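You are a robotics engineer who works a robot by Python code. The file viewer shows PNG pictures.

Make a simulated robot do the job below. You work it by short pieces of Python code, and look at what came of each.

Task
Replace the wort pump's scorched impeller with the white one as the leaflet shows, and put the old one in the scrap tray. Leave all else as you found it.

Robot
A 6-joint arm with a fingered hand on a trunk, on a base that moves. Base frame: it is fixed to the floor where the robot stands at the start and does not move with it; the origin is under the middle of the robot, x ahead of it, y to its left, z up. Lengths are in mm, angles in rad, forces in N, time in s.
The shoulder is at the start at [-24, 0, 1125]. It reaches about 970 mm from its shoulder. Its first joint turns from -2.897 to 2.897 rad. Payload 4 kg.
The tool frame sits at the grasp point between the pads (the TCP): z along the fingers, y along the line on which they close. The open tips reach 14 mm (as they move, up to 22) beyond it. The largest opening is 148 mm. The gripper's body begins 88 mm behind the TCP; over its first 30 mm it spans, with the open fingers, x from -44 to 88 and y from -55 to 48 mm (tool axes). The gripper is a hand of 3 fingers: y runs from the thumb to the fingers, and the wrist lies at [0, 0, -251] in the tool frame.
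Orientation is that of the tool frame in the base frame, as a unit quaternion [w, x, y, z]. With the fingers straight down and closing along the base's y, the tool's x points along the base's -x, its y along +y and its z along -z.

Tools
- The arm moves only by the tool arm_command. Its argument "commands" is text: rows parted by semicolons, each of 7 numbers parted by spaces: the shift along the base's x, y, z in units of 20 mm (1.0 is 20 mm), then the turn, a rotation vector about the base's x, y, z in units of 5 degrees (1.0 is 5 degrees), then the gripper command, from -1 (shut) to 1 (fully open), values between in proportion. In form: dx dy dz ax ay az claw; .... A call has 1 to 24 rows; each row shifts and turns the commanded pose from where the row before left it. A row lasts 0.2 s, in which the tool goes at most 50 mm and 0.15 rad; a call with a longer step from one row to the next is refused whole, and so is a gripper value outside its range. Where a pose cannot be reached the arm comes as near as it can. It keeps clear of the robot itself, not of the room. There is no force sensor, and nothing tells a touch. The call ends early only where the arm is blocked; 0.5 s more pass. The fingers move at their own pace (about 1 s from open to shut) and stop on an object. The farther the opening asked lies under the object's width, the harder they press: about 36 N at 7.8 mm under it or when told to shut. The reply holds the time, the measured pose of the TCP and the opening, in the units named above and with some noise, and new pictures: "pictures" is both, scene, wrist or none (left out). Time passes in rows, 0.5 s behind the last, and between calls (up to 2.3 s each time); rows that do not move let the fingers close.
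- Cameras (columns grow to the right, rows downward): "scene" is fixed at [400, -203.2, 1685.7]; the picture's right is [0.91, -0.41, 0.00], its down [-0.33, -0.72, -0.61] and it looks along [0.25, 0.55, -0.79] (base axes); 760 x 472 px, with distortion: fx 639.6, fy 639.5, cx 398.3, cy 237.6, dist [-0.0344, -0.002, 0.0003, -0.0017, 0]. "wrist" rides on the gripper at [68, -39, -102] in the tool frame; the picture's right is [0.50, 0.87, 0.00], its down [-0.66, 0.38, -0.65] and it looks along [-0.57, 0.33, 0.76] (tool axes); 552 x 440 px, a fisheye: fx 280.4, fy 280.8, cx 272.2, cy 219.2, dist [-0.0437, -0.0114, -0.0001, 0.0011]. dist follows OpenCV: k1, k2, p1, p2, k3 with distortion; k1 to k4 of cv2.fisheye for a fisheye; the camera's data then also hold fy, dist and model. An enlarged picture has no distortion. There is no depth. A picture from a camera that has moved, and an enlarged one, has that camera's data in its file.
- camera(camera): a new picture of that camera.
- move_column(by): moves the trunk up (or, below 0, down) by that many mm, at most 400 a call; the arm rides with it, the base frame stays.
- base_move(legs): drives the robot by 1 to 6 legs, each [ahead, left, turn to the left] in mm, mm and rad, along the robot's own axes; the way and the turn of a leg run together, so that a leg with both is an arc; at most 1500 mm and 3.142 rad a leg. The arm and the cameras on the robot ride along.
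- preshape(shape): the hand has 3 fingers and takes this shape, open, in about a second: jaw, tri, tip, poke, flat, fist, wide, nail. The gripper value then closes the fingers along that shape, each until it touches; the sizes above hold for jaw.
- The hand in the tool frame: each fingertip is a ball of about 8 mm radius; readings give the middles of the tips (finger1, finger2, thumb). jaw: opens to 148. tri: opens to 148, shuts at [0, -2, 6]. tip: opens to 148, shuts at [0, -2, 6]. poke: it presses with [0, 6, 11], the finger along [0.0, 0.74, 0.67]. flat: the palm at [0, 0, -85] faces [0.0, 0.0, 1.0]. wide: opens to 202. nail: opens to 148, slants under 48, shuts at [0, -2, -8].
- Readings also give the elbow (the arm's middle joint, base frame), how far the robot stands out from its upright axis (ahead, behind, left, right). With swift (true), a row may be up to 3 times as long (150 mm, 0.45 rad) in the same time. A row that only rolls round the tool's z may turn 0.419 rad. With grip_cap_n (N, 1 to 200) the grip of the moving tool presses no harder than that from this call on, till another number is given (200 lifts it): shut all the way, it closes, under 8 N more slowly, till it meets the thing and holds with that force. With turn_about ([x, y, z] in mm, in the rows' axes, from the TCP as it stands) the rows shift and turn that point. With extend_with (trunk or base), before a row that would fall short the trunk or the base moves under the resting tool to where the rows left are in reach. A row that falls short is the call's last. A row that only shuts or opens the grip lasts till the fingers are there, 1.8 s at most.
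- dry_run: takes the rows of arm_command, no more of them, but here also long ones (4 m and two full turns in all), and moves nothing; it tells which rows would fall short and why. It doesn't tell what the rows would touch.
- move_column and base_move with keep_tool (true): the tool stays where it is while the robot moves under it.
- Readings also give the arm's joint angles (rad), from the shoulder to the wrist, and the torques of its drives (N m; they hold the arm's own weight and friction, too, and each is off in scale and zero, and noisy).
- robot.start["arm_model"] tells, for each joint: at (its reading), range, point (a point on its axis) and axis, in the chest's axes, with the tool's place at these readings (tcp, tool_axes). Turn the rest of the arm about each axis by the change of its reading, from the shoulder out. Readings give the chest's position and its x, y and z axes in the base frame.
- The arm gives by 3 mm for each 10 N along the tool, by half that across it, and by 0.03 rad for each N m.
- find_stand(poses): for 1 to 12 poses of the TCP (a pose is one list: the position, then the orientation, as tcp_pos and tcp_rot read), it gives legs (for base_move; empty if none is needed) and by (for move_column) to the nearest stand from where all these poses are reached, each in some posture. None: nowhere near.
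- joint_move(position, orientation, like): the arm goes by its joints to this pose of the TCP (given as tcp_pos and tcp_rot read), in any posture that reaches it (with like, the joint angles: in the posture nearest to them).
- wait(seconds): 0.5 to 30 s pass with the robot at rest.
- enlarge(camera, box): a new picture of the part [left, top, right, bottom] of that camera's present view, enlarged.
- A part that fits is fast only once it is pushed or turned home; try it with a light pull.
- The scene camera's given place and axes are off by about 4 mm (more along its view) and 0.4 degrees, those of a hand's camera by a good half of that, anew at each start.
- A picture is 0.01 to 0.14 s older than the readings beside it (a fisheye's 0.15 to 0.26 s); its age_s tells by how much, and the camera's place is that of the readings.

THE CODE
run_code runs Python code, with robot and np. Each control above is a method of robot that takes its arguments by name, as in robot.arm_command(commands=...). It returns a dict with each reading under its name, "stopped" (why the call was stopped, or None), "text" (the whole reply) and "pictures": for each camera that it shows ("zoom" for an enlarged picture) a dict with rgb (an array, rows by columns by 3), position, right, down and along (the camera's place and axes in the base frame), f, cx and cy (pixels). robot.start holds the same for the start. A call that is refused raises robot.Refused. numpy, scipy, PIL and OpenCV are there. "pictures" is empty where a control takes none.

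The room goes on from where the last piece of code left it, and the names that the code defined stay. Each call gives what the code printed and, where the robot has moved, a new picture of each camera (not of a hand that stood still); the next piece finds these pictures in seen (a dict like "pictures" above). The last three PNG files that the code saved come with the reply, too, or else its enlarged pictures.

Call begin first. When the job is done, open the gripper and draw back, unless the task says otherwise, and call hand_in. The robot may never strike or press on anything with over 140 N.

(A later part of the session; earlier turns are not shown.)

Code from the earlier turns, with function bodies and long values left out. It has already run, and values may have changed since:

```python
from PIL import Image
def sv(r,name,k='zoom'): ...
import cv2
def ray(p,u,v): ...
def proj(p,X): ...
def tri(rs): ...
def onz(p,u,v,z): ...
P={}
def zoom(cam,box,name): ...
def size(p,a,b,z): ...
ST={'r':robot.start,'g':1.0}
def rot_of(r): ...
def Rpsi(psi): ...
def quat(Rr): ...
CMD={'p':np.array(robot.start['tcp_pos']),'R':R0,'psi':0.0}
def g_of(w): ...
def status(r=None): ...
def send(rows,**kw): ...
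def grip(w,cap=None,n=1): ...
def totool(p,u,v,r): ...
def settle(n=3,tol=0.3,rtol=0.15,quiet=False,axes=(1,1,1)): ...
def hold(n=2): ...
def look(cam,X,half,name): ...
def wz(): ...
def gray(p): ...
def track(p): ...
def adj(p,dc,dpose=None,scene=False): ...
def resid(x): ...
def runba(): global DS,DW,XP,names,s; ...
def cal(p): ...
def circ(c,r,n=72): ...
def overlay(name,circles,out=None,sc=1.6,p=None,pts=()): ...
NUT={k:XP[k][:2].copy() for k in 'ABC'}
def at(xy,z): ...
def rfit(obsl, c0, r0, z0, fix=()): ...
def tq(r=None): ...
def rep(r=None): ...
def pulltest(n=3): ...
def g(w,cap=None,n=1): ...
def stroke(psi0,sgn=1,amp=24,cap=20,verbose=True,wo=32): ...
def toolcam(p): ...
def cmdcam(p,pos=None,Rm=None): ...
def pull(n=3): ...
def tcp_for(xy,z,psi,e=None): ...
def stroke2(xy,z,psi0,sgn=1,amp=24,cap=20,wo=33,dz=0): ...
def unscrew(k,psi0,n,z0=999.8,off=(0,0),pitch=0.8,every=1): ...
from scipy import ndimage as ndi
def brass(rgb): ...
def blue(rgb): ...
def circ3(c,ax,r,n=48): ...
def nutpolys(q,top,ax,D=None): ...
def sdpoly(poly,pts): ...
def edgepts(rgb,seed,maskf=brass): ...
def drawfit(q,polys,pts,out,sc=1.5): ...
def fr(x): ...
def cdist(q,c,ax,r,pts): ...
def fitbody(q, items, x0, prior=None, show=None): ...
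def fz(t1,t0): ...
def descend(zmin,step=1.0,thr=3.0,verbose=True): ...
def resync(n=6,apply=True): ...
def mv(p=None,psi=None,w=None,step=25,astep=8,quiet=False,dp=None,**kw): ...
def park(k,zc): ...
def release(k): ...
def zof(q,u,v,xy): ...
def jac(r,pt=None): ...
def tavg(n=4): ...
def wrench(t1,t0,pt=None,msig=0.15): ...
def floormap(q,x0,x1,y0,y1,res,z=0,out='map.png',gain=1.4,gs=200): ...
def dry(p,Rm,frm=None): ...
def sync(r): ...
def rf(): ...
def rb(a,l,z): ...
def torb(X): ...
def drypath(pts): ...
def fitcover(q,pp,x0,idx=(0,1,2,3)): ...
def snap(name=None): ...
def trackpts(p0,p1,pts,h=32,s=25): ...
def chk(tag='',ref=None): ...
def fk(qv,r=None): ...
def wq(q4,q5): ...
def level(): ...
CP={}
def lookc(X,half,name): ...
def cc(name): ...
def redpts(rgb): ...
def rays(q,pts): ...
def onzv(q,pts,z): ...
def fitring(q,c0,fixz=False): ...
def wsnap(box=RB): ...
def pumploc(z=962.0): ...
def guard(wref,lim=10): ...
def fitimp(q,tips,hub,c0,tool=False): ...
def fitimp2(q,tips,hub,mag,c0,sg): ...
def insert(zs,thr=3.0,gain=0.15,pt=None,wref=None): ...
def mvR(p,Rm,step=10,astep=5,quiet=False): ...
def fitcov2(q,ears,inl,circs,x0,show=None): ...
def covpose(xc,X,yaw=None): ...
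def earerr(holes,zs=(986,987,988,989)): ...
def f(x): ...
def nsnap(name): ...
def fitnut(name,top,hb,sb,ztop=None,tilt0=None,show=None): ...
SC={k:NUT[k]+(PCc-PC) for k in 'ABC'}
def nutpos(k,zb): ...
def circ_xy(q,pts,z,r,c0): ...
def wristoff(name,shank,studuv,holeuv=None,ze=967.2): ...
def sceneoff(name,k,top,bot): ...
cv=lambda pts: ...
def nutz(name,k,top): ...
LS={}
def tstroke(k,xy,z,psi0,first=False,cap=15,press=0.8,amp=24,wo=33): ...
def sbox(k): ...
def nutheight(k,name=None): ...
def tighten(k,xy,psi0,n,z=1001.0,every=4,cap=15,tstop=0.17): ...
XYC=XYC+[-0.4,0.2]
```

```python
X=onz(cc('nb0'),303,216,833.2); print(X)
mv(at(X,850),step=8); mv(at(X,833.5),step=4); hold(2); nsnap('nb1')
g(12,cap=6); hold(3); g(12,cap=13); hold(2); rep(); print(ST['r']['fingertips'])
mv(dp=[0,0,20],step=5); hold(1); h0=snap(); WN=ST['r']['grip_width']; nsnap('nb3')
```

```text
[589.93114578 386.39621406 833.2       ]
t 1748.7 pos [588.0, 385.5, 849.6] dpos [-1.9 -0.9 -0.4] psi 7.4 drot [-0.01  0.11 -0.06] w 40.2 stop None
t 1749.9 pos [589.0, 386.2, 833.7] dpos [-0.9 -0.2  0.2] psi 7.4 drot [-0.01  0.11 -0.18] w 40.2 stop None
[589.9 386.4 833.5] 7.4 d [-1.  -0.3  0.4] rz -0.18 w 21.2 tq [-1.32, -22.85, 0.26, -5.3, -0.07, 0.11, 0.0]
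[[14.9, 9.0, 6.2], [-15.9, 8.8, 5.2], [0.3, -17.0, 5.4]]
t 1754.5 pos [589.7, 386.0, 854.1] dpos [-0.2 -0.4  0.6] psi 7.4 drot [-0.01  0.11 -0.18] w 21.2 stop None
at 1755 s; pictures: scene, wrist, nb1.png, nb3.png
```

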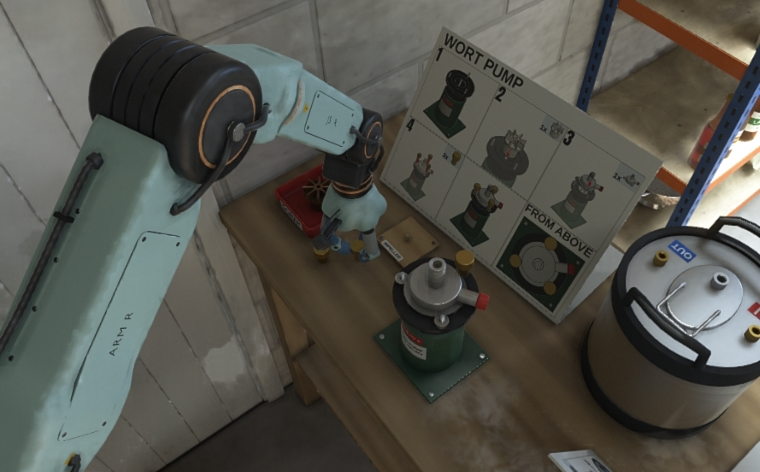

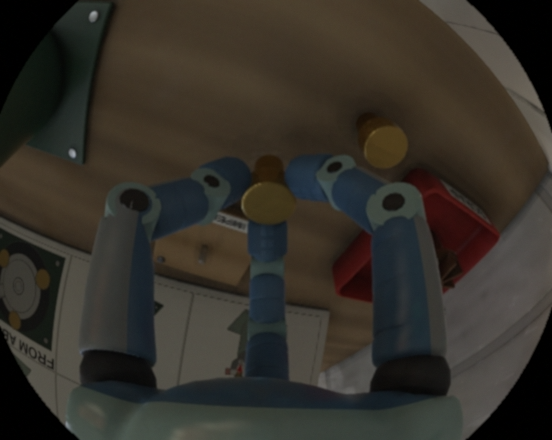

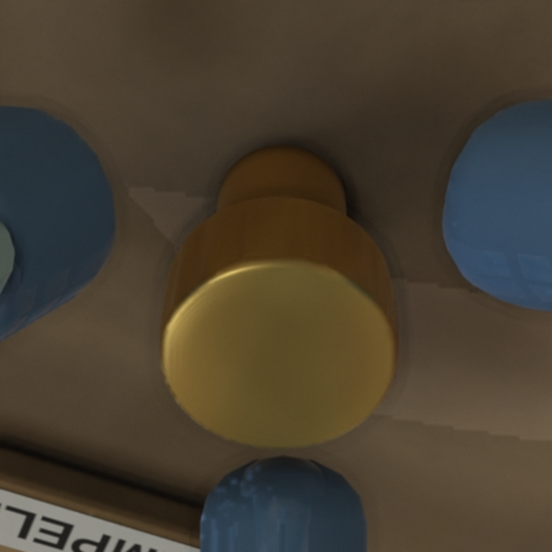

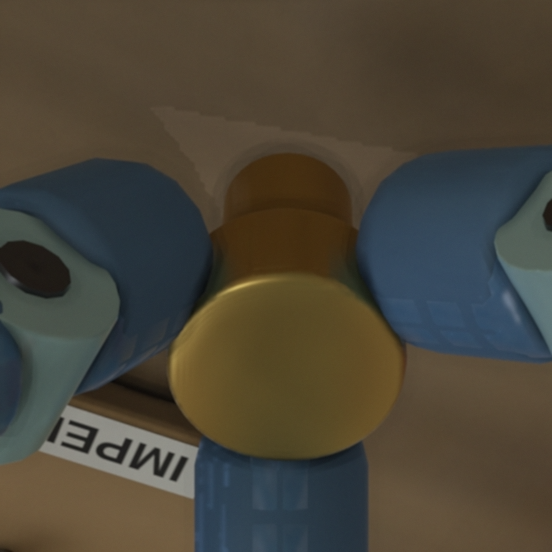

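```python
NBOT=np.array([-0.4,0.9,33.0])
mv(dp=[0,0,230],step=20,quiet=True); guard(WN)
mv(at(SC['B'],1083),psi=7.4,step=15); guard(WN)
mv(nutpos('B',1000),step=10); mv(nutpos('B',984),step=4); hold(2); guard(WN)
def alignpics(k):
    zoom('wrist',[222,105,312,195],'al'); CP['al']=(CMD['p'].copy(),CMD['R']); look('scene',at(NUT[k],990),28,'als')
    im=Image.fromarray(P['als']['rgb']).crop((280,40,520,400)).resize((720,1080),Image.LANCZOS); im=Image.fromarray(np.clip(np.array(im)*1.6,0,255).astype(np.uint8)); im.save('cmp.png')
alignpics('B')
```

```text
hold [(0, 0, 0.83)] 21.3 
t 1760.2 pos [598.2, 230.6, 1083.8] dpos [-0.3  0.1  0.8] psi 7.4 drot [0.11 0.12 0.05] w 21.0 stop None
   hold [(0, -1, 0.74)] 21.0 
t 1761.8 pos [597.7, 229.5, 1032.3] dpos [-0.6 -0.1 -0.7] psi 7.4 drot [-0.01  0.11 -0.06] w 20.9 stop None
t 1763.1 pos [598.7, 228.6, 1016.1] dpos [ 0.4 -1.  -0.9] psi 7.4 drot [-0.01  0.11 -0.06] w 20.9 stop None
   hold [(1, -1, 0.83)] 21.0
at 1764 s; pictures: scene, wrist, al.png, als.png, cmp.png
```

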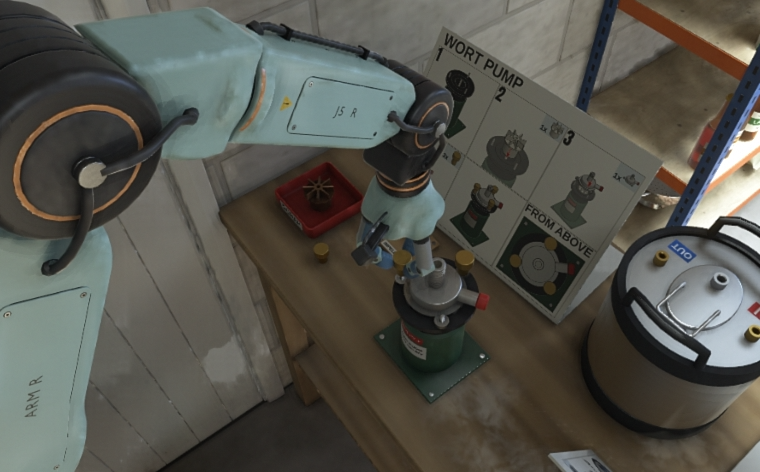

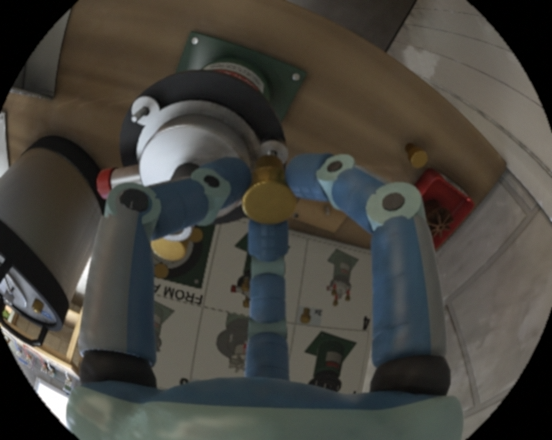

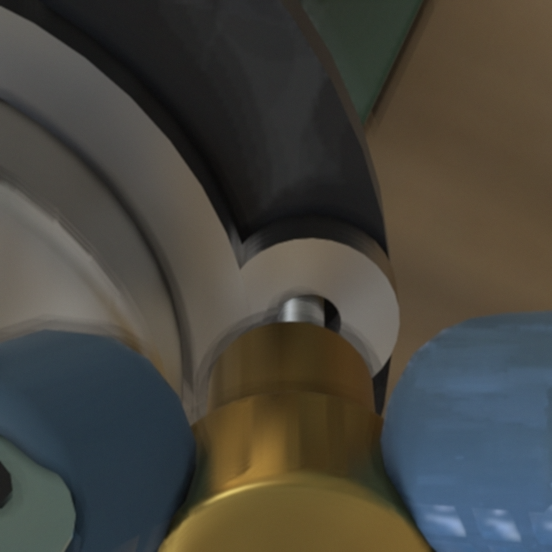

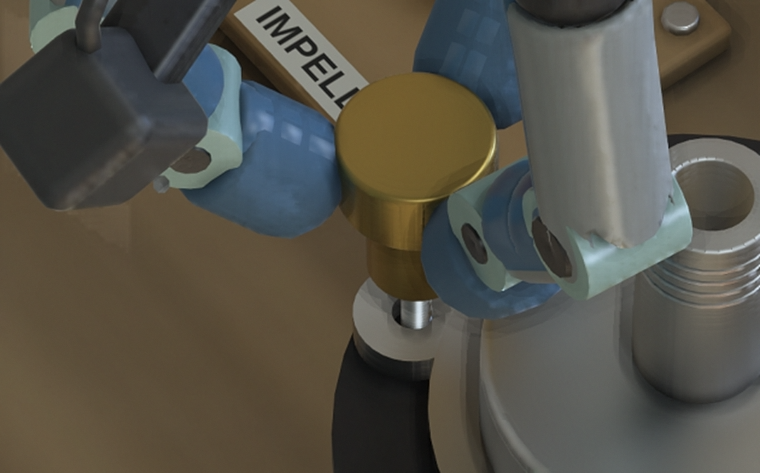

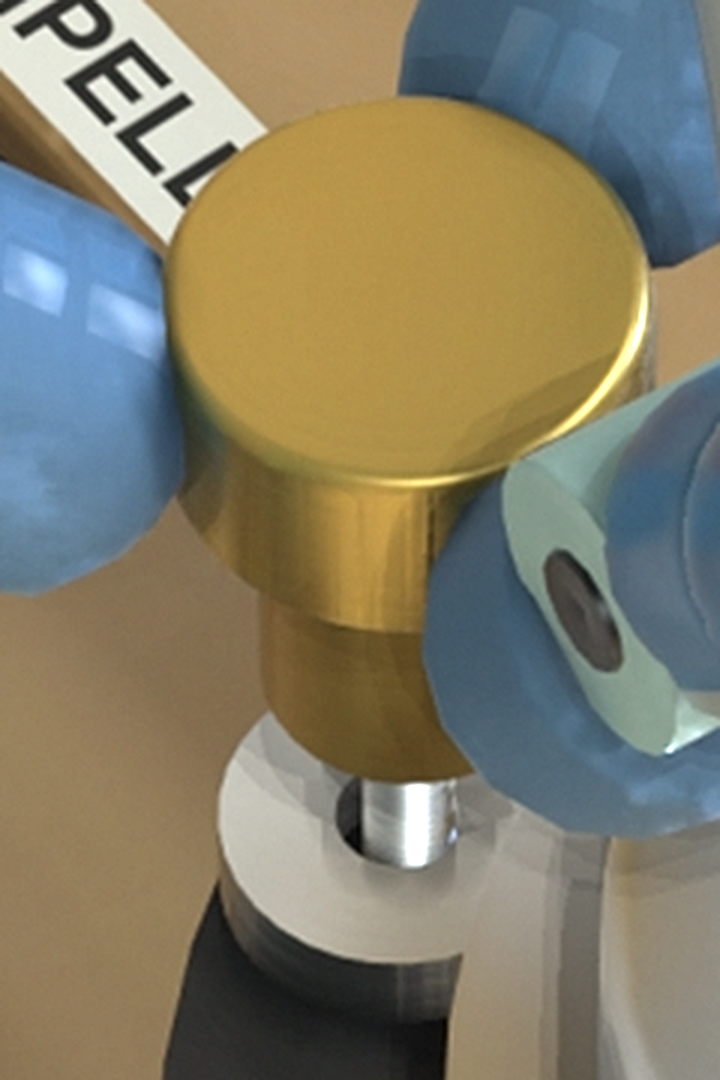

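```python
o,lw,aw=wristoff('al',[(209,385),(375,387),(292,322)],(302,318))
b,ls=sceneoff('als','B',cv([(165,295),(653,295),(415,97),(410,488)]),cv([(261,660),(290,735),(340,768),(405,782),(470,774)]))
print(lw,aw,ls,np.linalg.solve(np.array([lw,ls]),[o@lw,b@ls]))
```

```text
wrist: nut bottom [599.19 231.39] stud [598.94 232.45] off [ 0.25 -1.06] lat -0.99 along -0.44
scene: top [ 0.29 -0.03] lat 0.27 along 0.09 bottom [ 0.25 -0.39] lat 0.39 along -0.25
[-0.60737257  0.79438943] [0.79438943 0.60737257] [ 0.90934519 -0.41604246] [-0.22157729 -1.41785542]
at 1764 s; pictures: none, as the robot has not moved
```

```python
mv(dp=[0.3,1.4,-1],quiet=True); hold(2); zoom('wrist',[222,105,312,195],'al0')
T0=tavg(3); z0=CMD['p'][2]
ok=insert(z0-np.arange(1,19,1.0),thr=2.5,pt=33,wref=WN); print(ok); chk()
print(nutheight('B','nh')); zoom('wrist',[222,105,312,195],'al')
```

```text
[ 598.6  231.  1015. ] [ 0.55 -0.18  0.41  0.02  0.09 -0.04] 1014.8 20.9
[ 598.6  231.  1014. ] [ 0.26  0.19 -0.19 -0.01  0.01 -0.04] 1014.2 20.9
[ 598.6  231.  1013. ] [ 0.13  0.07  0.32 -0.12 -0.03 -0.09] 1013.0 20.9
[ 598.6  231.  1012. ] [ 0.18 -0.02 -0.1  -0.05 -0.02 -0.05] 1013.0 21.0
[ 598.6  231.  1011. ] [ 0.28 -0.03 -0.51 -0.04 -0.02 -0.04] 1011.4 20.7
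[ 598.6  231.  1010. ] [ 0.22  0.02 -0.3  -0.05 -0.02 -0.09] 1010.3 20.7
[ 598.6  231.  1009. ] [ 0.24  0.15 -0.48 -0.03  0.03 -0.04] 1008.9 20.7
[ 598.6  231.  1008. ] [ 0.24  0.26 -0.99 -0.08 -0.03 -0.06] 1007.2 20.7
[ 598.6  231.  1007. ] [ 0.37  0.14 -0.47 -0.03  0.01 -0.05] 1005.6 20.5
[ 598.6  231.  1006. ] [ 0.48 -0.1  -0.88 -0.01  0.05 -0.08] 1005.4 20.5
[ 598.6  231.  1005. ] [ 0.68 -0.07 -0.83 -0.04  0.02 -0.11] 1004.3 20.5
[ 598.6  231.  1004. ] [ 0.41  0.29 -0.18 -0.03  0.03 -0.01] 1001.5 20.7
[ 598.6  231.  1003. ] [ 0.55 -0.1  -0.26 -0.    0.07 -0.05] 1001.3 20.7
[ 598.6  231.  1002. ] [-0.03  0.29 -1.5   0.01  0.04 -0.05] 1001.7 20.7
[ 598.6  231.  1001. ] [-0.05  0.52 -1.48 -0.03  0.01 -0.06] 1001.7 20.7
[ 598.6  231.  1000. ] [ 1.05  2.    2.43 -0.06  0.01 -0.06] 1001.4 20.7
[598.8 231.3 999. ] [ 0.83  0.73  5.12 -0.02  0.04 -0.08] 1002.0 20.6
False
 [(0, 0, 0.88)] w 20.6 t 1784.8
1002.1999999999935
at 1785 s; pictures: scene, wrist, al0.png, nh.png, al.png
```

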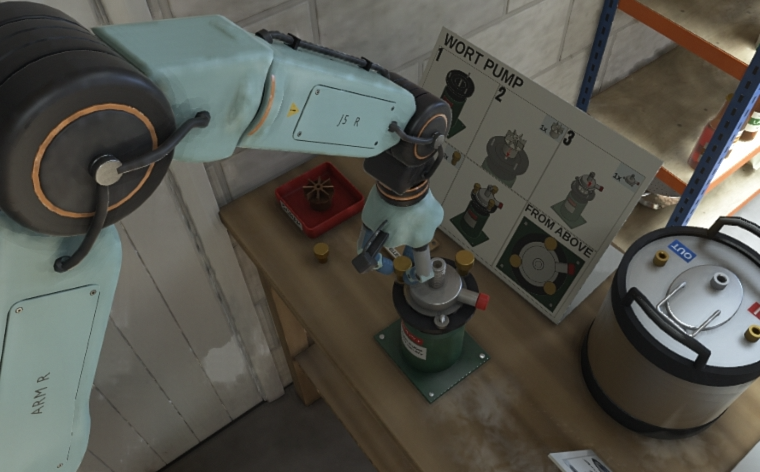

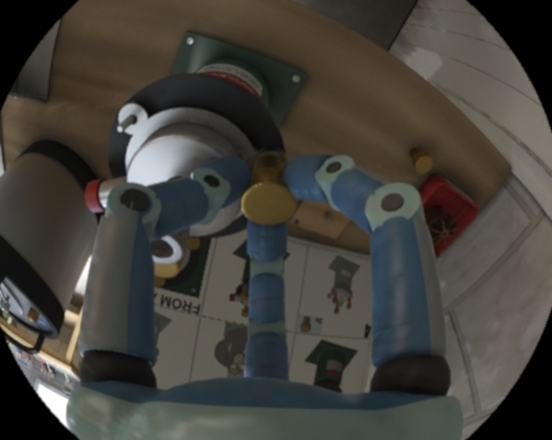

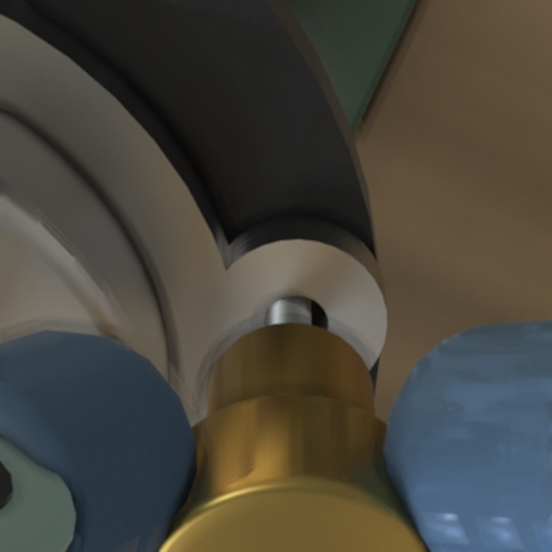

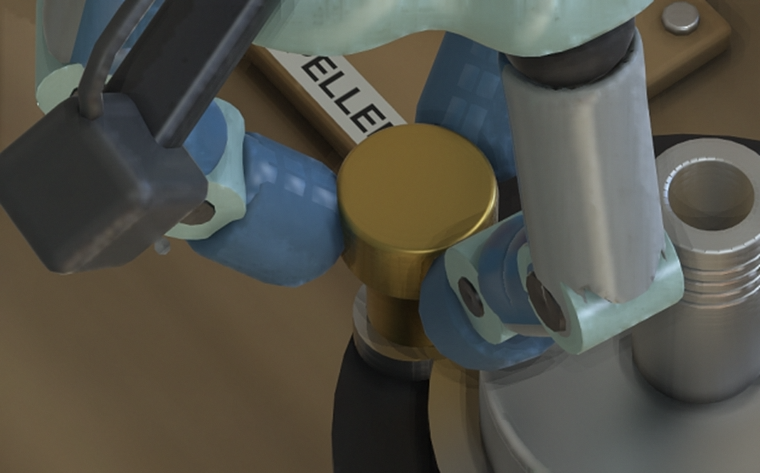

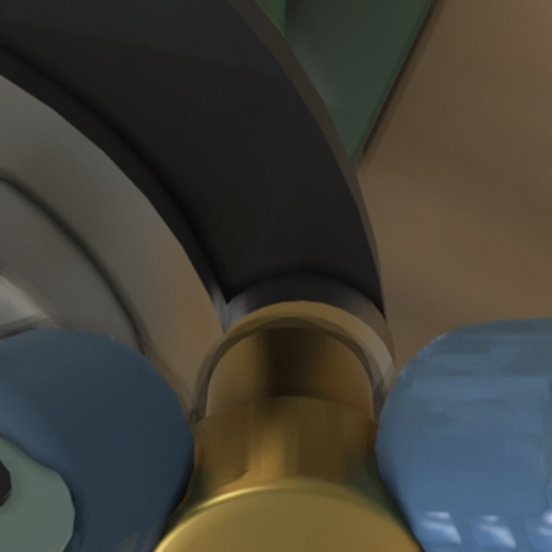

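```python
XYB=CMD['p'][:2]+np.array([0.1,0.5])
tstroke('B',CMD['p'][:2].copy(),1000.2,-16.6,first=True)
for i in range(2): tstroke('B',XYB,1001,-16.6)
print(tighten('B',XYB,-16.6,17))
```

```text
B 48 z 999.3 d [-0.7 -1.1  2.7] rz -0.0 w 20.6 20.6 F [0.4 0.8 2.6] t6 0.04
B 96 z 1000.1 d [-0.9 -1.1  0.6] rz -0.26 w 22.8 22.9 F [ 0.2  0.1 -2.9] t6 -0.01
B 144 z 1000.1 d [-0.1 -0.1  0.4] rz -0.11 w 23.7 23.5 F [ 0.3 -0.7 -2.9] t6 0.00
B 192 z 1000.5 d [-0.1 -1.   1.2] rz -0.11 w 20.0 20.2 F [0.5 0.1 0.9] t6 0.05
B 240 z 1000.5 d [-0.7 -1.2  1.2] rz -0.11 w 22.7 22.7 F [ 1.  -0.6  1. ] t6 0.04
B 288 z 1000.5 d [-0.3 -0.6  0.8] rz -0.0 w 23.4 23.4 F [ 0.2 -0.2 -2.8] t6 0.04
B 336 z 1000.5 d [0.3 0.1 0.7] rz -0.15 w 23.3 23.4 F [-0.  -0.4 -2.4] t6 0.02
    top z 1001.45
B 384 z 1000.5 d [-0.  -1.1  2.1] rz -0.26 w 22.5 22.3 F [ 0.3 -0.9  0.5] t6 0.01
B 432 z 1000.5 d [-0.7 -0.9  0.7] rz -0.15 w 20.9 20.9 F [-0.2 -0.  -2.8] t6 0.03
B 480 z 1000.5 d [ 0.2 -1.5  0.8] rz 0.1 w 20.1 19.5 F [ 0.6 -0.5  2.7] t6 -0.02
B 528 z 1000.5 d [-0.4 -1.1 -0.4] rz 0.25 w 22.8 23.0 F [ 2.  -1.7 -8.5] t6 0.06
    top z 1001.05
B 576 z 1000.5 d [ 0.1 -0.5  0.2] rz -0.0 w 21.1 20.7 F [0.5 0.5 0.5] t6 -0.03
B 624 z 1000.5 d [-0.4 -0.2  1.4] rz 0.1 w 23.6 23.9 F [ 0.8 -0.7 -7. ] t6 0.01
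B 672 z 1000.5 d [-0.6 -0.3  0.5] rz -0.11 w 19.3 19.9 F [-1.8  1.1  0. ] t6 0.07
B 720 z 1000.5 d [-0.5 -0.5 -0.3] rz -0.26 w 22.3 22.7 F [-0.2 -0.5 -5.3] t6 0.03
    top z 1000.60
B 768 z 1000.5 d [-0.7 -0.8 -0.1] rz -0.15 w 21.4 21.8 F [ 0.1 -0.6  0.3] t6 0.05
B 816 z 1000.5 d [-0.4 -0.8  0.7] rz -0.26 w 20.6 20.4 F [-0.8 -2.3 -2.8] t6 0.00
B 864 z 1000.5 d [-1.  -0.5  1.2] rz -0.11 w 20.8 20.5 F [ 3.1  0.4 -3.5] t6 0.03
B 912 z 1000.5 d [-0.6 -0.6  1.4] rz -0.11 w 20.4 20.7 F [ 1.9 -4.3  0.6] t6 0.01
    top z 1000.20
B 960 z 1000.5 d [-0.9  0.4 -1.2] rz -0.0 w 22.1 21.9 F [-2.1  0.8 -0.4] t6 0.00
    top z 1000.10
False
at 1918 s; pictures: scene, wrist, nh.png
```

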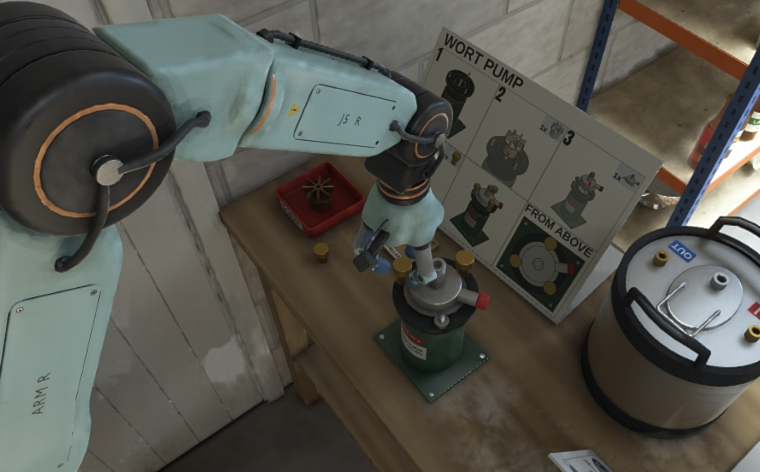

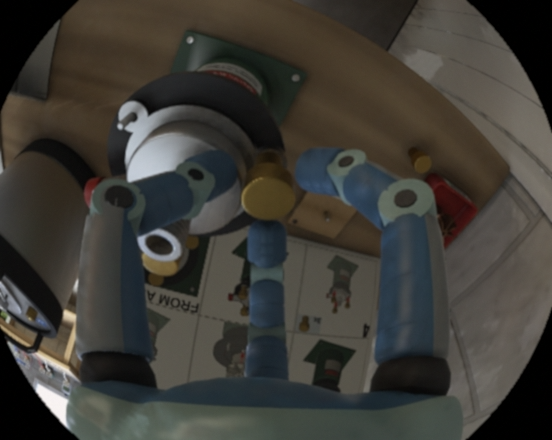

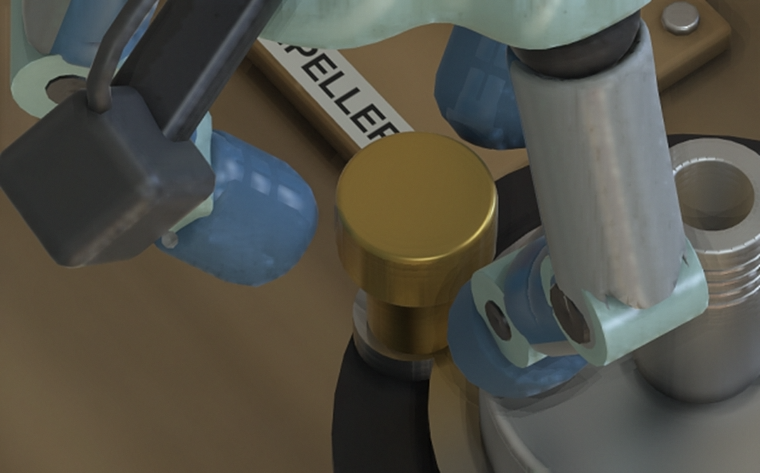

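```python
XYB=XYB+[-0.2,-0.3]
print(tighten('B',XYB,-16.6,16,z=1000.4,every=2,tstop=0.15))
```

```text
B 1008 z 999.9 d [0.2 0.  1.1] rz -0.26 w 20.8 20.8 F [-1.1 -2.3  0.2] t6 0.02
B 1056 z 999.9 d [-0.9 -0.6  0.9] rz -0.0 w 23.3 23.2 F [ 0.  -0.4 -2.5] t6 0.03
    top z 999.90
B 1104 z 999.9 d [-1.2 -0.5 -0.4] rz -0.15 w 21.5 21.5 F [-0.4 -0.2 -6.1] t6 0.04
B 1152 z 999.9 d [-0.5 -0.2  1.4] rz -0.26 w 21.2 21.2 F [0.8 0.4 3.4] t6 0.04
    top z 999.65
B 1200 z 999.9 d [-0.5  0.  -0.6] rz 0.1 w 21.8 21.7 F [-0.5  0.2  0.3] t6 0.01
B 1248 z 999.9 d [-0.9 -1.3  0.8] rz -0.11 w 20.6 21.0 F [ 0.5 -0.1  0.5] t6 -0.01
    top z 999.45
B 1296 z 999.9 d [-0.7 -1.1  0.2] rz -0.26 w 23.7 23.7 F [-0.7 -0.1 -5.9] t6 -0.01
B 1344 z 999.9 d [ 1.1 -0.6  0.6] rz -0.26 w 24.0 24.5 F [-1.3  2.7 -2.6] t6 0.02
    top z 999.25
B 1392 z 999.9 d [-1.2 -1.5  0.7] rz 0.25 w 20.0 19.2 F [-0.3 -0.  -2.7] t6 0.01
B 1440 z 999.9 d [ 0.3 -1.3 -0.1] rz -0.15 w 19.6 19.2 F [-3.1 -1.6 -5.2] t6 0.06
    top z 999.10
B 1488 z 999.9 d [-0.2 -0.7  0.2] rz -0.0 w 23.8 23.4 F [ 0.3  2.1 -6.2] t6 0.07
B 1536 z 999.9 d [ 0.2 -1.8  0.7] rz -0.0 w 19.3 19.3 F [-0.2 -0.2 -3. ] t6 0.06
    top z 999.00
B 1584 z 999.9 d [-0.6 -0.9  1.4] rz -0.11 w 21.3 20.8 F [ 1.9 -3.4  0.1] t6 0.15
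B 1632 z 999.9 d [-1.1 -0.3 -0.9] rz 0.61 w 21.3 20.3 F [-0.9 -0.3 -0. ] t6 0.22
    top z 999.00
True
at 2022 s; pictures: scene, wrist, nh.png
```

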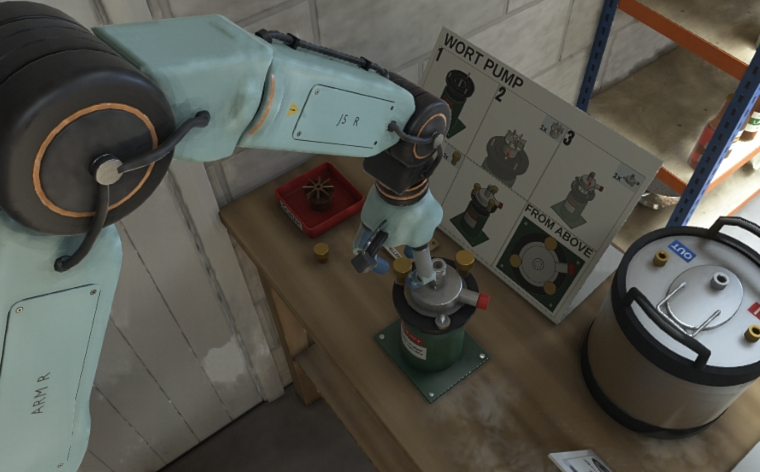

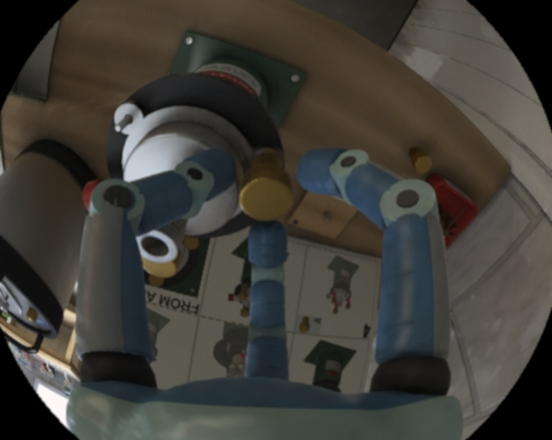

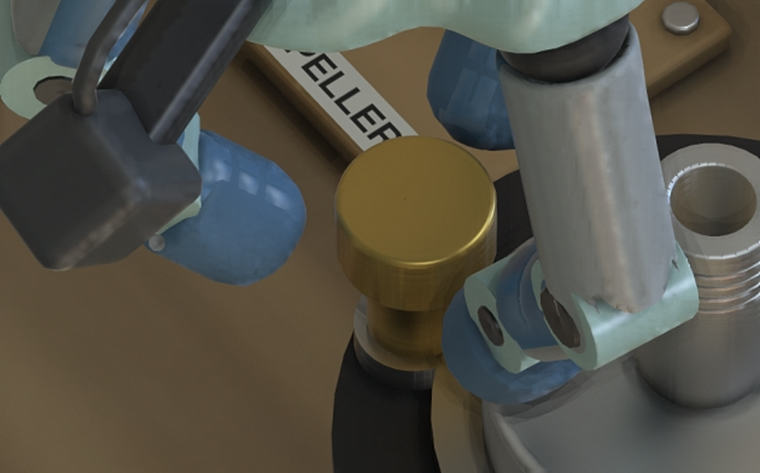

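```python
mv(dp=[0,0,30],step=8); mv(dp=[0,0,45],step=15); g(40)
mv([540,400,1075],psi=7.4,step=20); hold(1)
zoom('scene',[385,245,495,335],'cov4')
Xs=onz(cal(P['parkA']),411,205,833); print(Xs)
mv([Xs[0],Xs[1]-2,1000],step=20); mv([Xs[0],Xs[1]-2,865],step=15); hold(2); nsnap('na0')
```

```text
t 2023.3 pos [598.0, 231.9, 1030.7] dpos [-0.7  0.4  0.3] psi 7.4 drot [-0.01  0.11 -0.06] w 33.8 stop None
t 2024.3 pos [598.1, 231.3, 1076.9] dpos [-0.6 -0.2  1.5] psi 7.4 drot [-0.01  0.11 -0.06] w 33.8 stop None
t 2027.2 pos [540.5, 401.1, 1076.2] dpos [0.5 1.1 1.2] psi 7.4 drot [-0.01  0.11 -0.29] w 40.0 stop None
[538.23671998 424.09016416 833.        ]
t 2028.7 pos [539.1, 423.0, 1001.3] dpos [0.9 0.9 1.3] psi 7.4 drot [-0.13  0.22 -0.18] w 40.0 stop None
t 2030.9 pos [539.1, 423.2, 865.3] dpos [0.9 1.1 0.3] psi 7.4 drot [-0.01  0.11 -0.29] w 40.0 stop None
at 2031 s; pictures: scene, wrist, cov4.png, na0.png
```

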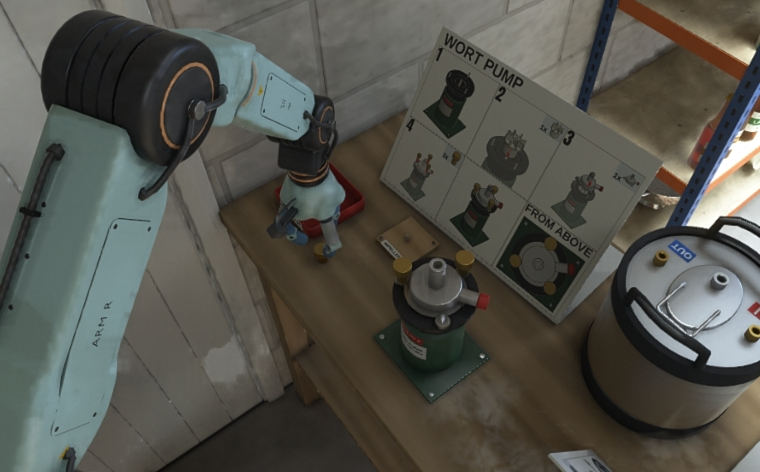

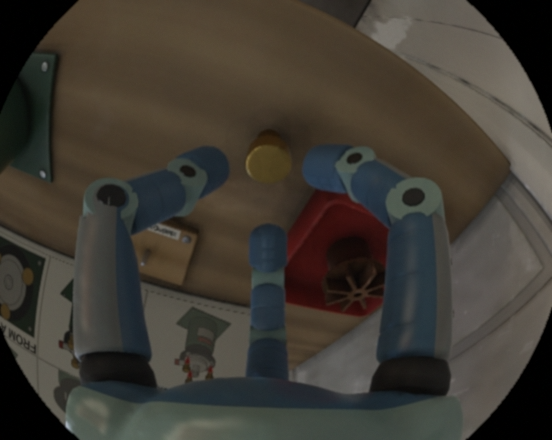

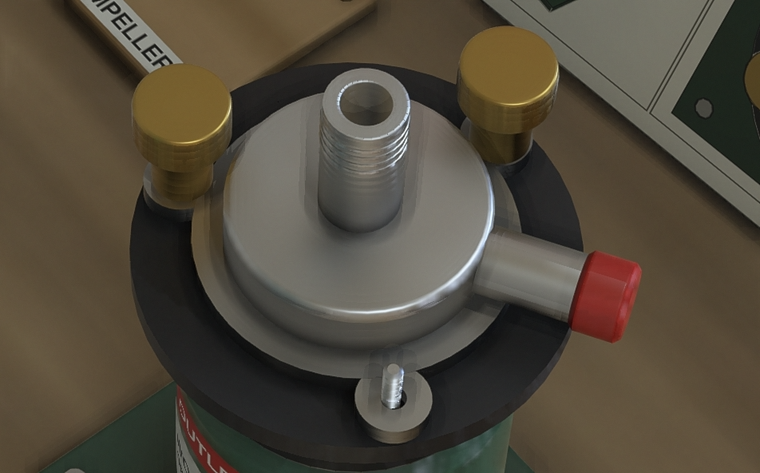

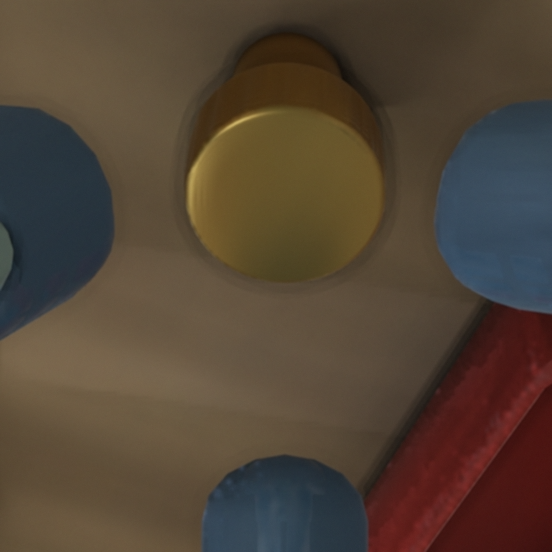

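```python
X=onz(cc('na0'),286,193,833.2); print(X)
mv(at(X,850),step=8); mv(at(X,833.5),step=4); hold(2); nsnap('na1')
g(12,cap=6); hold(3); g(12,cap=13); hold(2); rep(); print(ST['r']['fingertips'])
mv(dp=[0,0,20],step=5); hold(1); h0=snap(); WN=ST['r']['grip_width']; nsnap('na3')
assert 18<WN<27
mv(dp=[0,0,230],step=20,quiet=True); guard(WN)
mv([560,200,1083],step=15,quiet=True); mv(at(SC['A'],1083),step=15); guard(WN)
mv(nutpos('A',1000),step=10); mv(nutpos('A',984),step=4); hold(2); guard(WN)
alignpics('A')
```

```text
[536.81406045 421.81831078 833.2       ]
t 2032.1 pos [536.5, 420.1, 849.1] dpos [-0.3 -1.8 -0.9] psi 7.4 drot [-0.12  0.11 -0.06] w 40.0 stop None
t 2033.3 pos [536.7, 421.3, 833.7] dpos [-0.1 -0.6  0.2] psi 7.4 drot [ 0.    0.   -0.06] w 40.0 stop None
[536.8 421.9 833.5] 7.4 d [ 1.3 -0.3 -1.1] rz -0.06 w 22.9 tq [-1.31, -22.27, 0.56, -4.85, 0.0, 0.07, 0.07]
[[15.4, 8.4, 4.6], [-16.5, 9.5, 4.7], [0.5, -17.3, 5.2]]
t 2037.6 pos [536.1, 422.5, 853.5] dpos [-0.7  0.6  0. ] psi 7.4 drot [ 0.    0.   -0.06] w 22.9 stop None
   hold [(0, 0, 0.89)] 22.9 
t 2045.8 pos [617.1, 148.5, 1083.5] dpos [-0.7 -1.   0.5] psi 7.4 drot [-0.01  0.11 -0.06] w 23.3 stop None
   hold [(1, 2, 0.79)] 23.3 
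t 2047.5 pos [616.9, 147.4, 1032.3] dpos [-0.6 -1.2 -0.7] psi 7.4 drot [ 0.    0.   -0.06] w 23.3 stop None
t 2048.8 pos [616.6, 147.0, 1016.4] dpos [-0.9 -1.6 -0.6] psi 7.4 drot [-0.12  0.11 -0.06] w 23.3 stop None
   hold [(1, 2, 0.82)] 23.3
at 2049 s; pictures: scene, wrist, al.png, als.png, cmp.png
```

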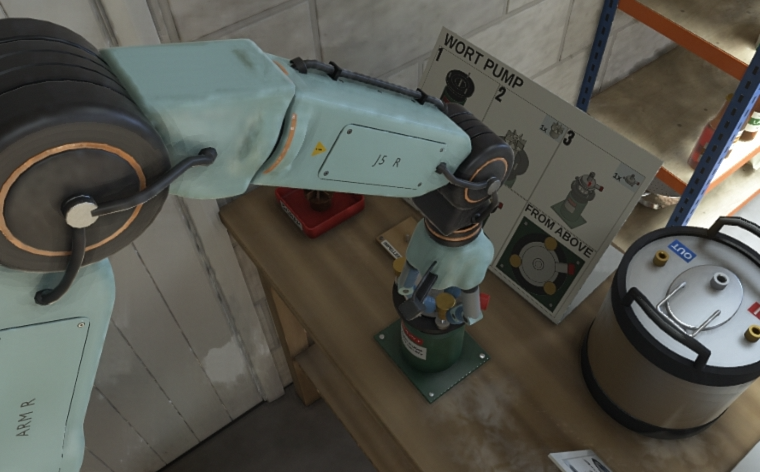

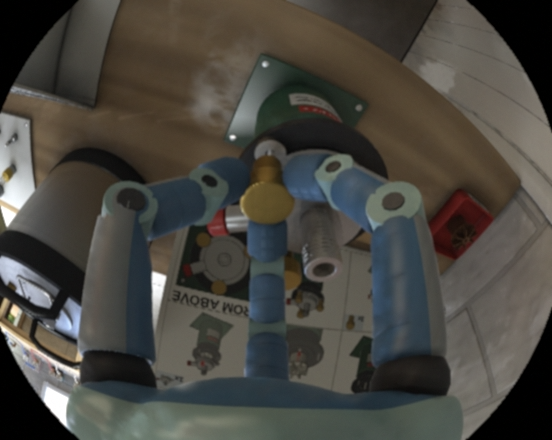

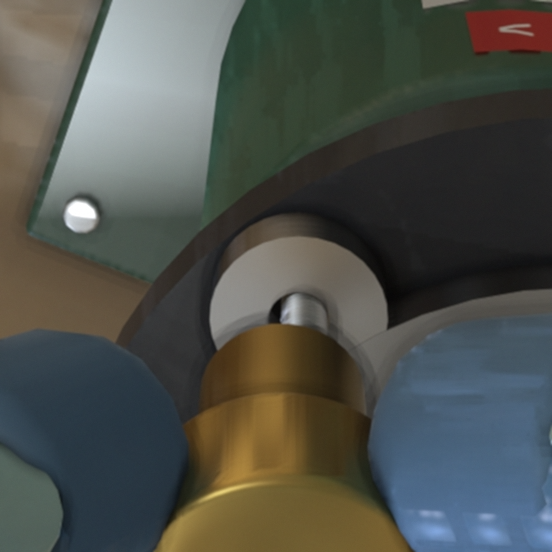

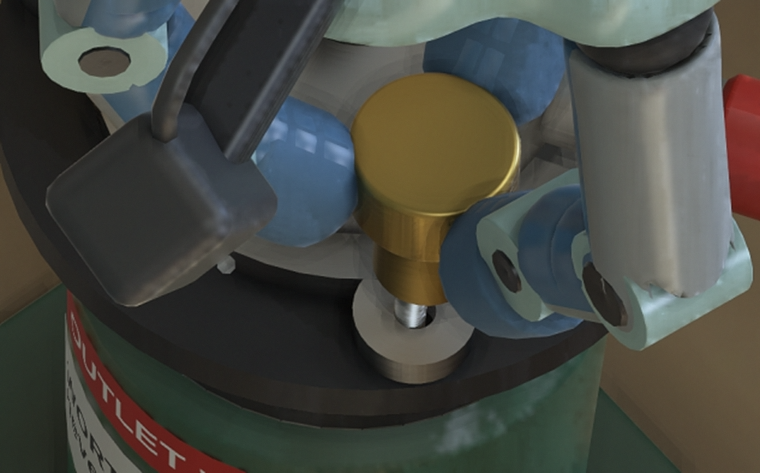

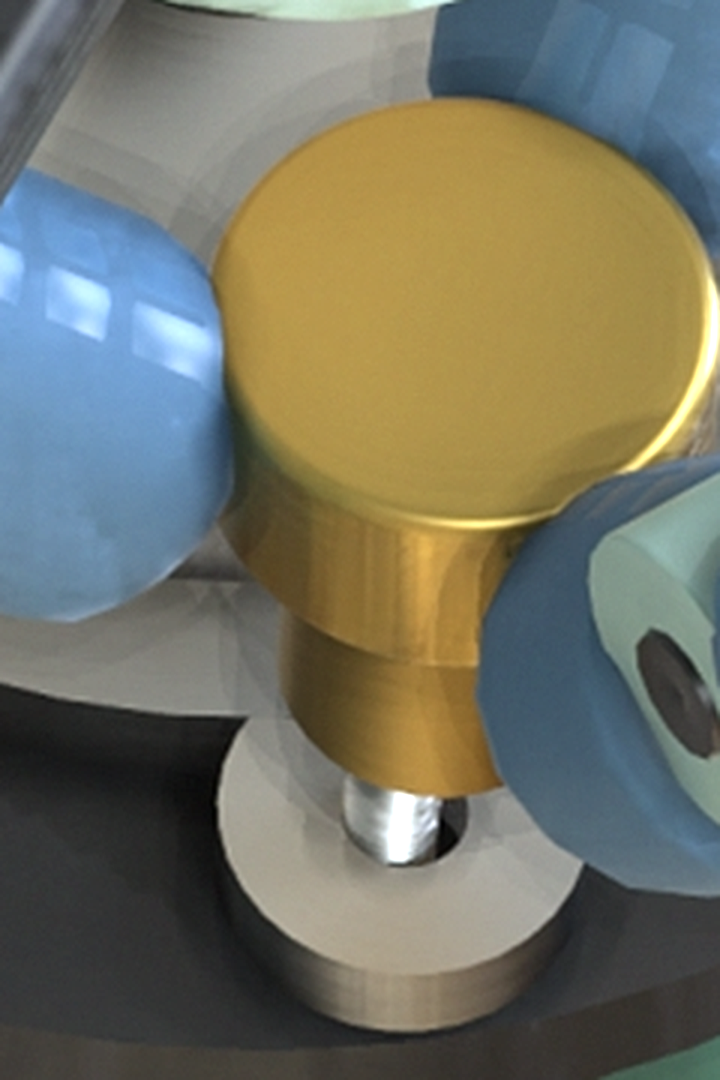

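```python
o,lw,aw=wristoff('al',[(201,388),(366,390),(283,323)],(305,315))
b,ls=sceneoff('als','A',cv([(214,310),(722,320),(460,97),(470,530)]),cv([(281,670),(310,745),(370,785),(435,797),(495,790)]))
corr=-((o@lw)*lw+(o@aw-0.9)*aw); print(corr, np.linalg.solve(np.array([lw,ls]),[o@lw,b@ls]))
mv(dp=[*corr,-1],quiet=True); hold(2); alignpics('A')
```

```text
wrist: nut bottom [619.01 149.81] stud [617.67 151.49] off [ 1.33 -1.68] lat -2.15 along 0.04
scene: top [ 1.27 -0.67] lat 1.43 along 0.10 bottom [ 1.19 -1.07] lat 1.57 along -0.29
[-0.61938855  2.22995226] [ 0.34245348 -2.44180965]
at 2050 s; pictures: scene, wrist, al.png, als.png, cmp.png
```

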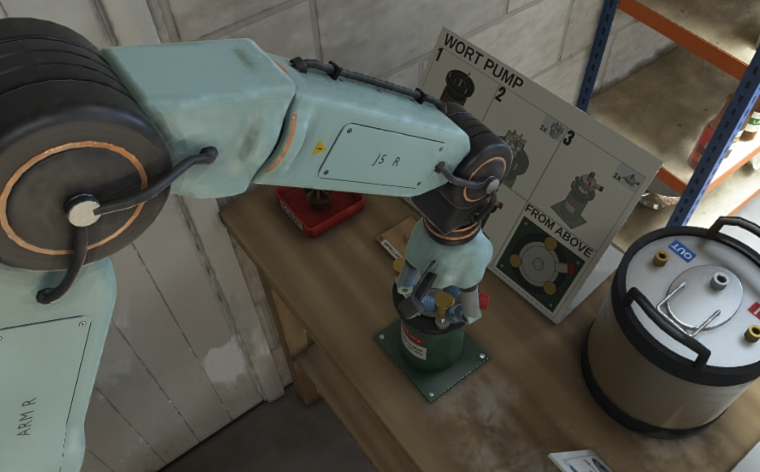

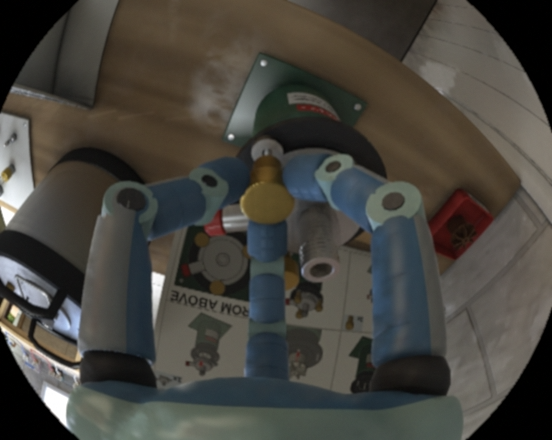

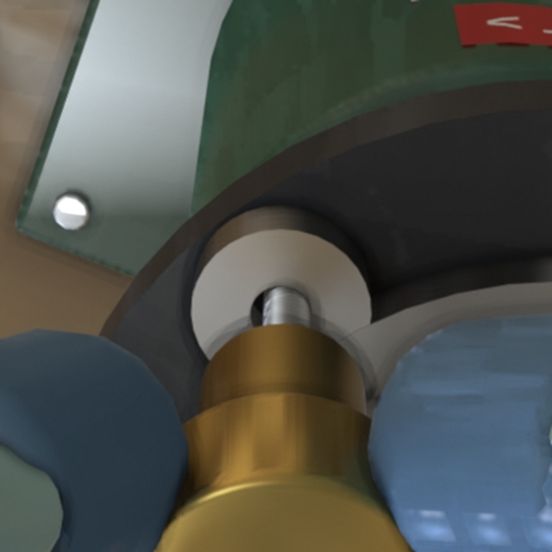

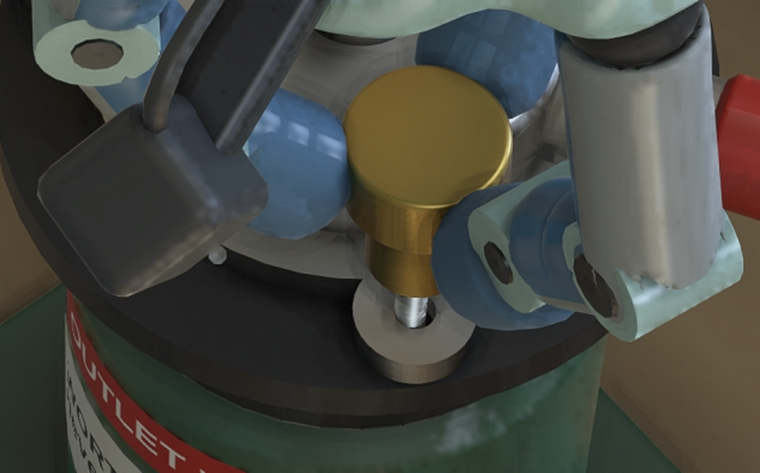

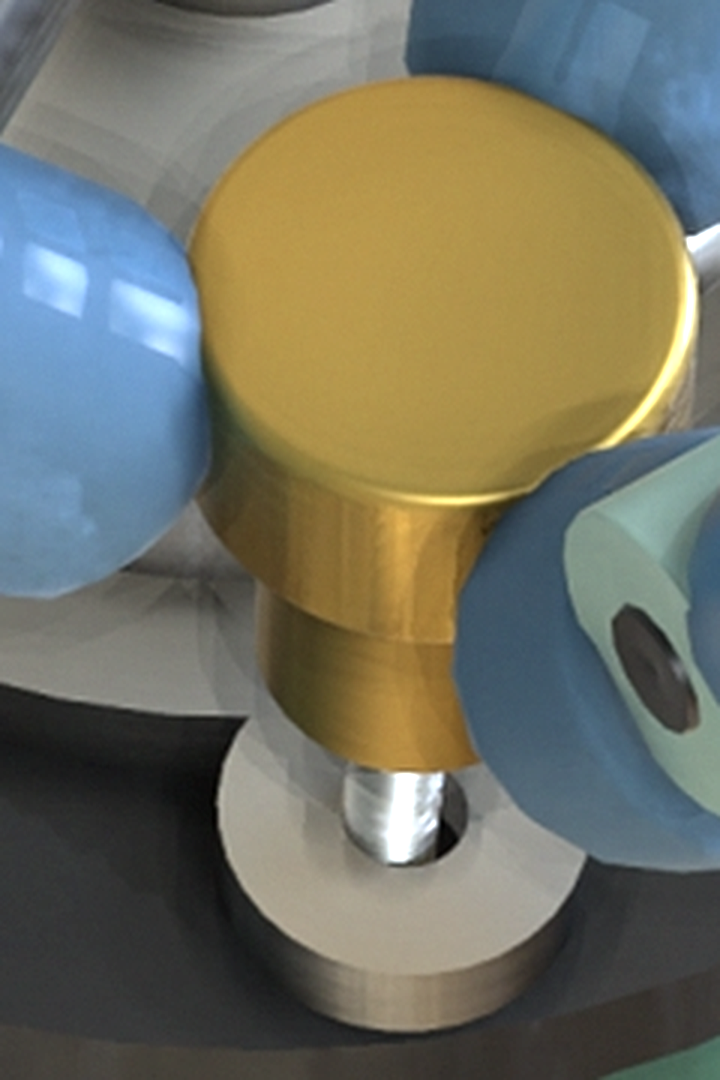

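```python
print(CMD, WN, NUT)
print(XYB, XYC)
rep()
alignpics('A')
```

```text
{'p': array([ 616.93333333,  150.76666667, 1016.        ]), 'R': Rotation.from_matrix(array([[-0.99167116, -0.1287956 ,  0.        ],
                            [-0.1287956 ,  0.99167116,  0.        ],
                            [-0.        ,  0.        , -1.        ]])), 'psi': 7.4} 22.9 {'A': array([617.64244979, 152.50712613]), 'B': array([598.37170295, 233.49888057]), 'C': array([678.31462196, 209.75854712])}
[598.73333333 231.46666667] [677.83825295 206.65909432]
[ 616.9  150.8 1016. ] 7.4 d [ 1.2 -0.3 -1.3] rz -0.06 w 23.3 tq [0.09, -17.1, -0.08, -6.6, -0.07, -0.01, 0.0]
at 2050 s; pictures: al.png, als.png, cmp.png
```

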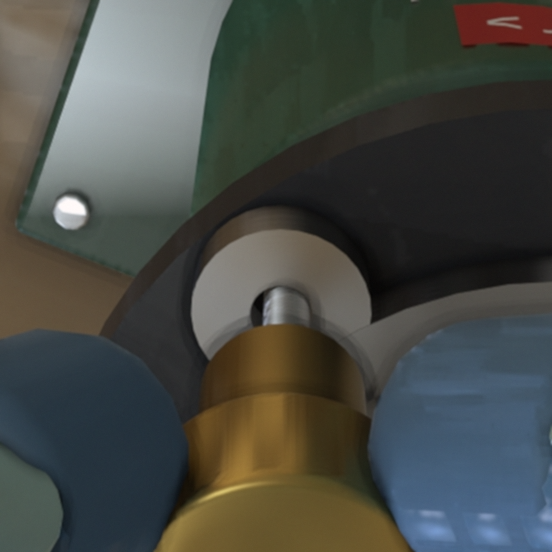

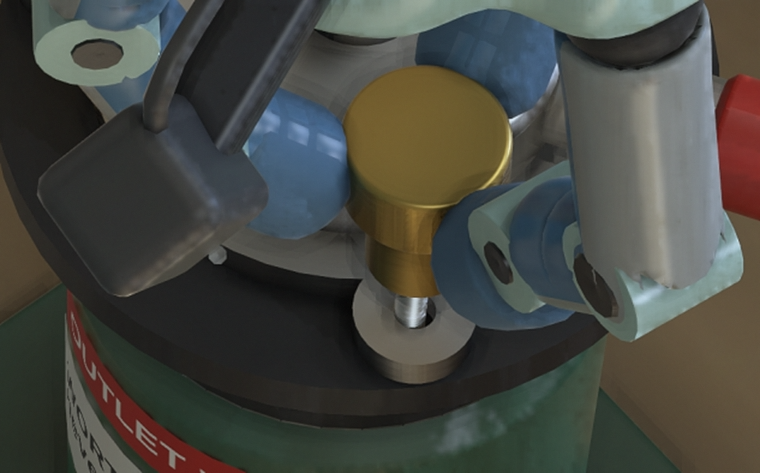

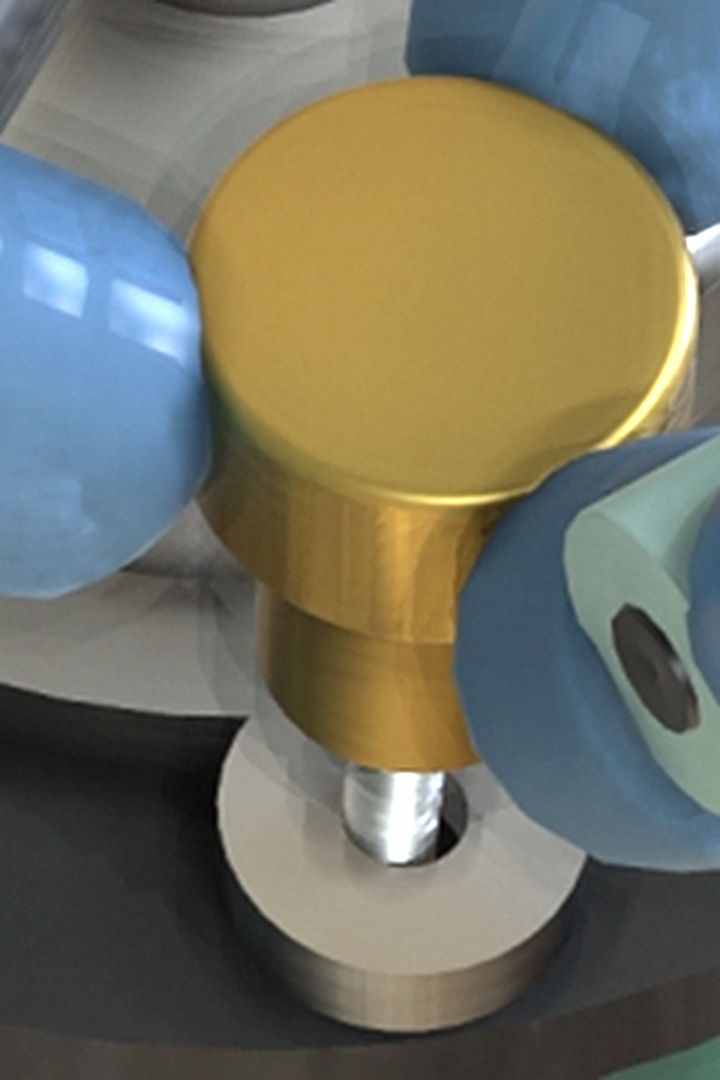

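```python
T0=tavg(3); z0=CMD['p'][2]
print(insert(z0-np.arange(1,19,1.0),thr=2.5,pt=33,wref=WN))
print(nutheight('A','nh'))
alignpics('A')
```

```text
[ 616.9  150.8 1015. ] [ 0.1  -0.08  0.18  0.04  0.04 -0.01] 1015.7 22.4
[ 616.9  150.8 1014. ] [-0.05  0.18 -0.01 -0.03 -0.01 -0.  ] 1014.3 22.4
[ 616.9  150.8 1013. ] [-0.1   0.01 -0.75 -0.02 -0.   -0.05] 1013.9 22.2
[ 616.9  150.8 1012. ] [ 0.3   0.07 -0.19 -0.09  0.04 -0.06] 1011.6 22.2
[ 616.9  150.8 1011. ] [-0.34  0.08 -0.01 -0.02 -0.02 -0.03] 1011.6 22.2
[ 616.9  150.8 1010. ] [-0.    0.42 -0.48 -0.11  0.02 -0.05] 1010.5 22.2
[ 616.9  150.8 1009. ] [-0.09  0.22 -0.34 -0.12 -0.04 -0.04] 1008.7 22.1
[ 616.9  150.8 1008. ] [ 0.12  0.11 -0.44 -0.05  0.03 -0.03] 1008.7 22.7
[ 616.9  150.8 1007. ] [ 0.08  0.3  -0.99 -0.09  0.02 -0.02] 1008.3 22.3
[ 616.9  150.8 1006. ] [ 0.07  0.28 -0.19 -0.08  0.03 -0.02] 1006.2 22.0
[ 616.9  150.8 1005. ] [ 0.23  0.25  0.03 -0.12  0.01 -0.04] 1004.9 22.0
[ 616.9  150.8 1004. ] [ 0.26  0.09 -0.43 -0.05  0.04 -0.04] 1005.0 22.0
[ 616.9  150.8 1003. ] [ 0.29  0.34  0.01 -0.1   0.05 -0.01] 1003.5 21.9
[ 616.9  150.8 1002. ] [ 0.02 -0.67  0.32 -0.03  0.05 -0.04] 1001.5 21.8
[ 616.9  150.8 1001. ] [ 0.14  0.07  3.12 -0.04  0.01 -0.06] 1001.2 21.9
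False
1002.0499999999936
at 2074 s; pictures: scene, wrist, al.png, als.png, cmp.png
```

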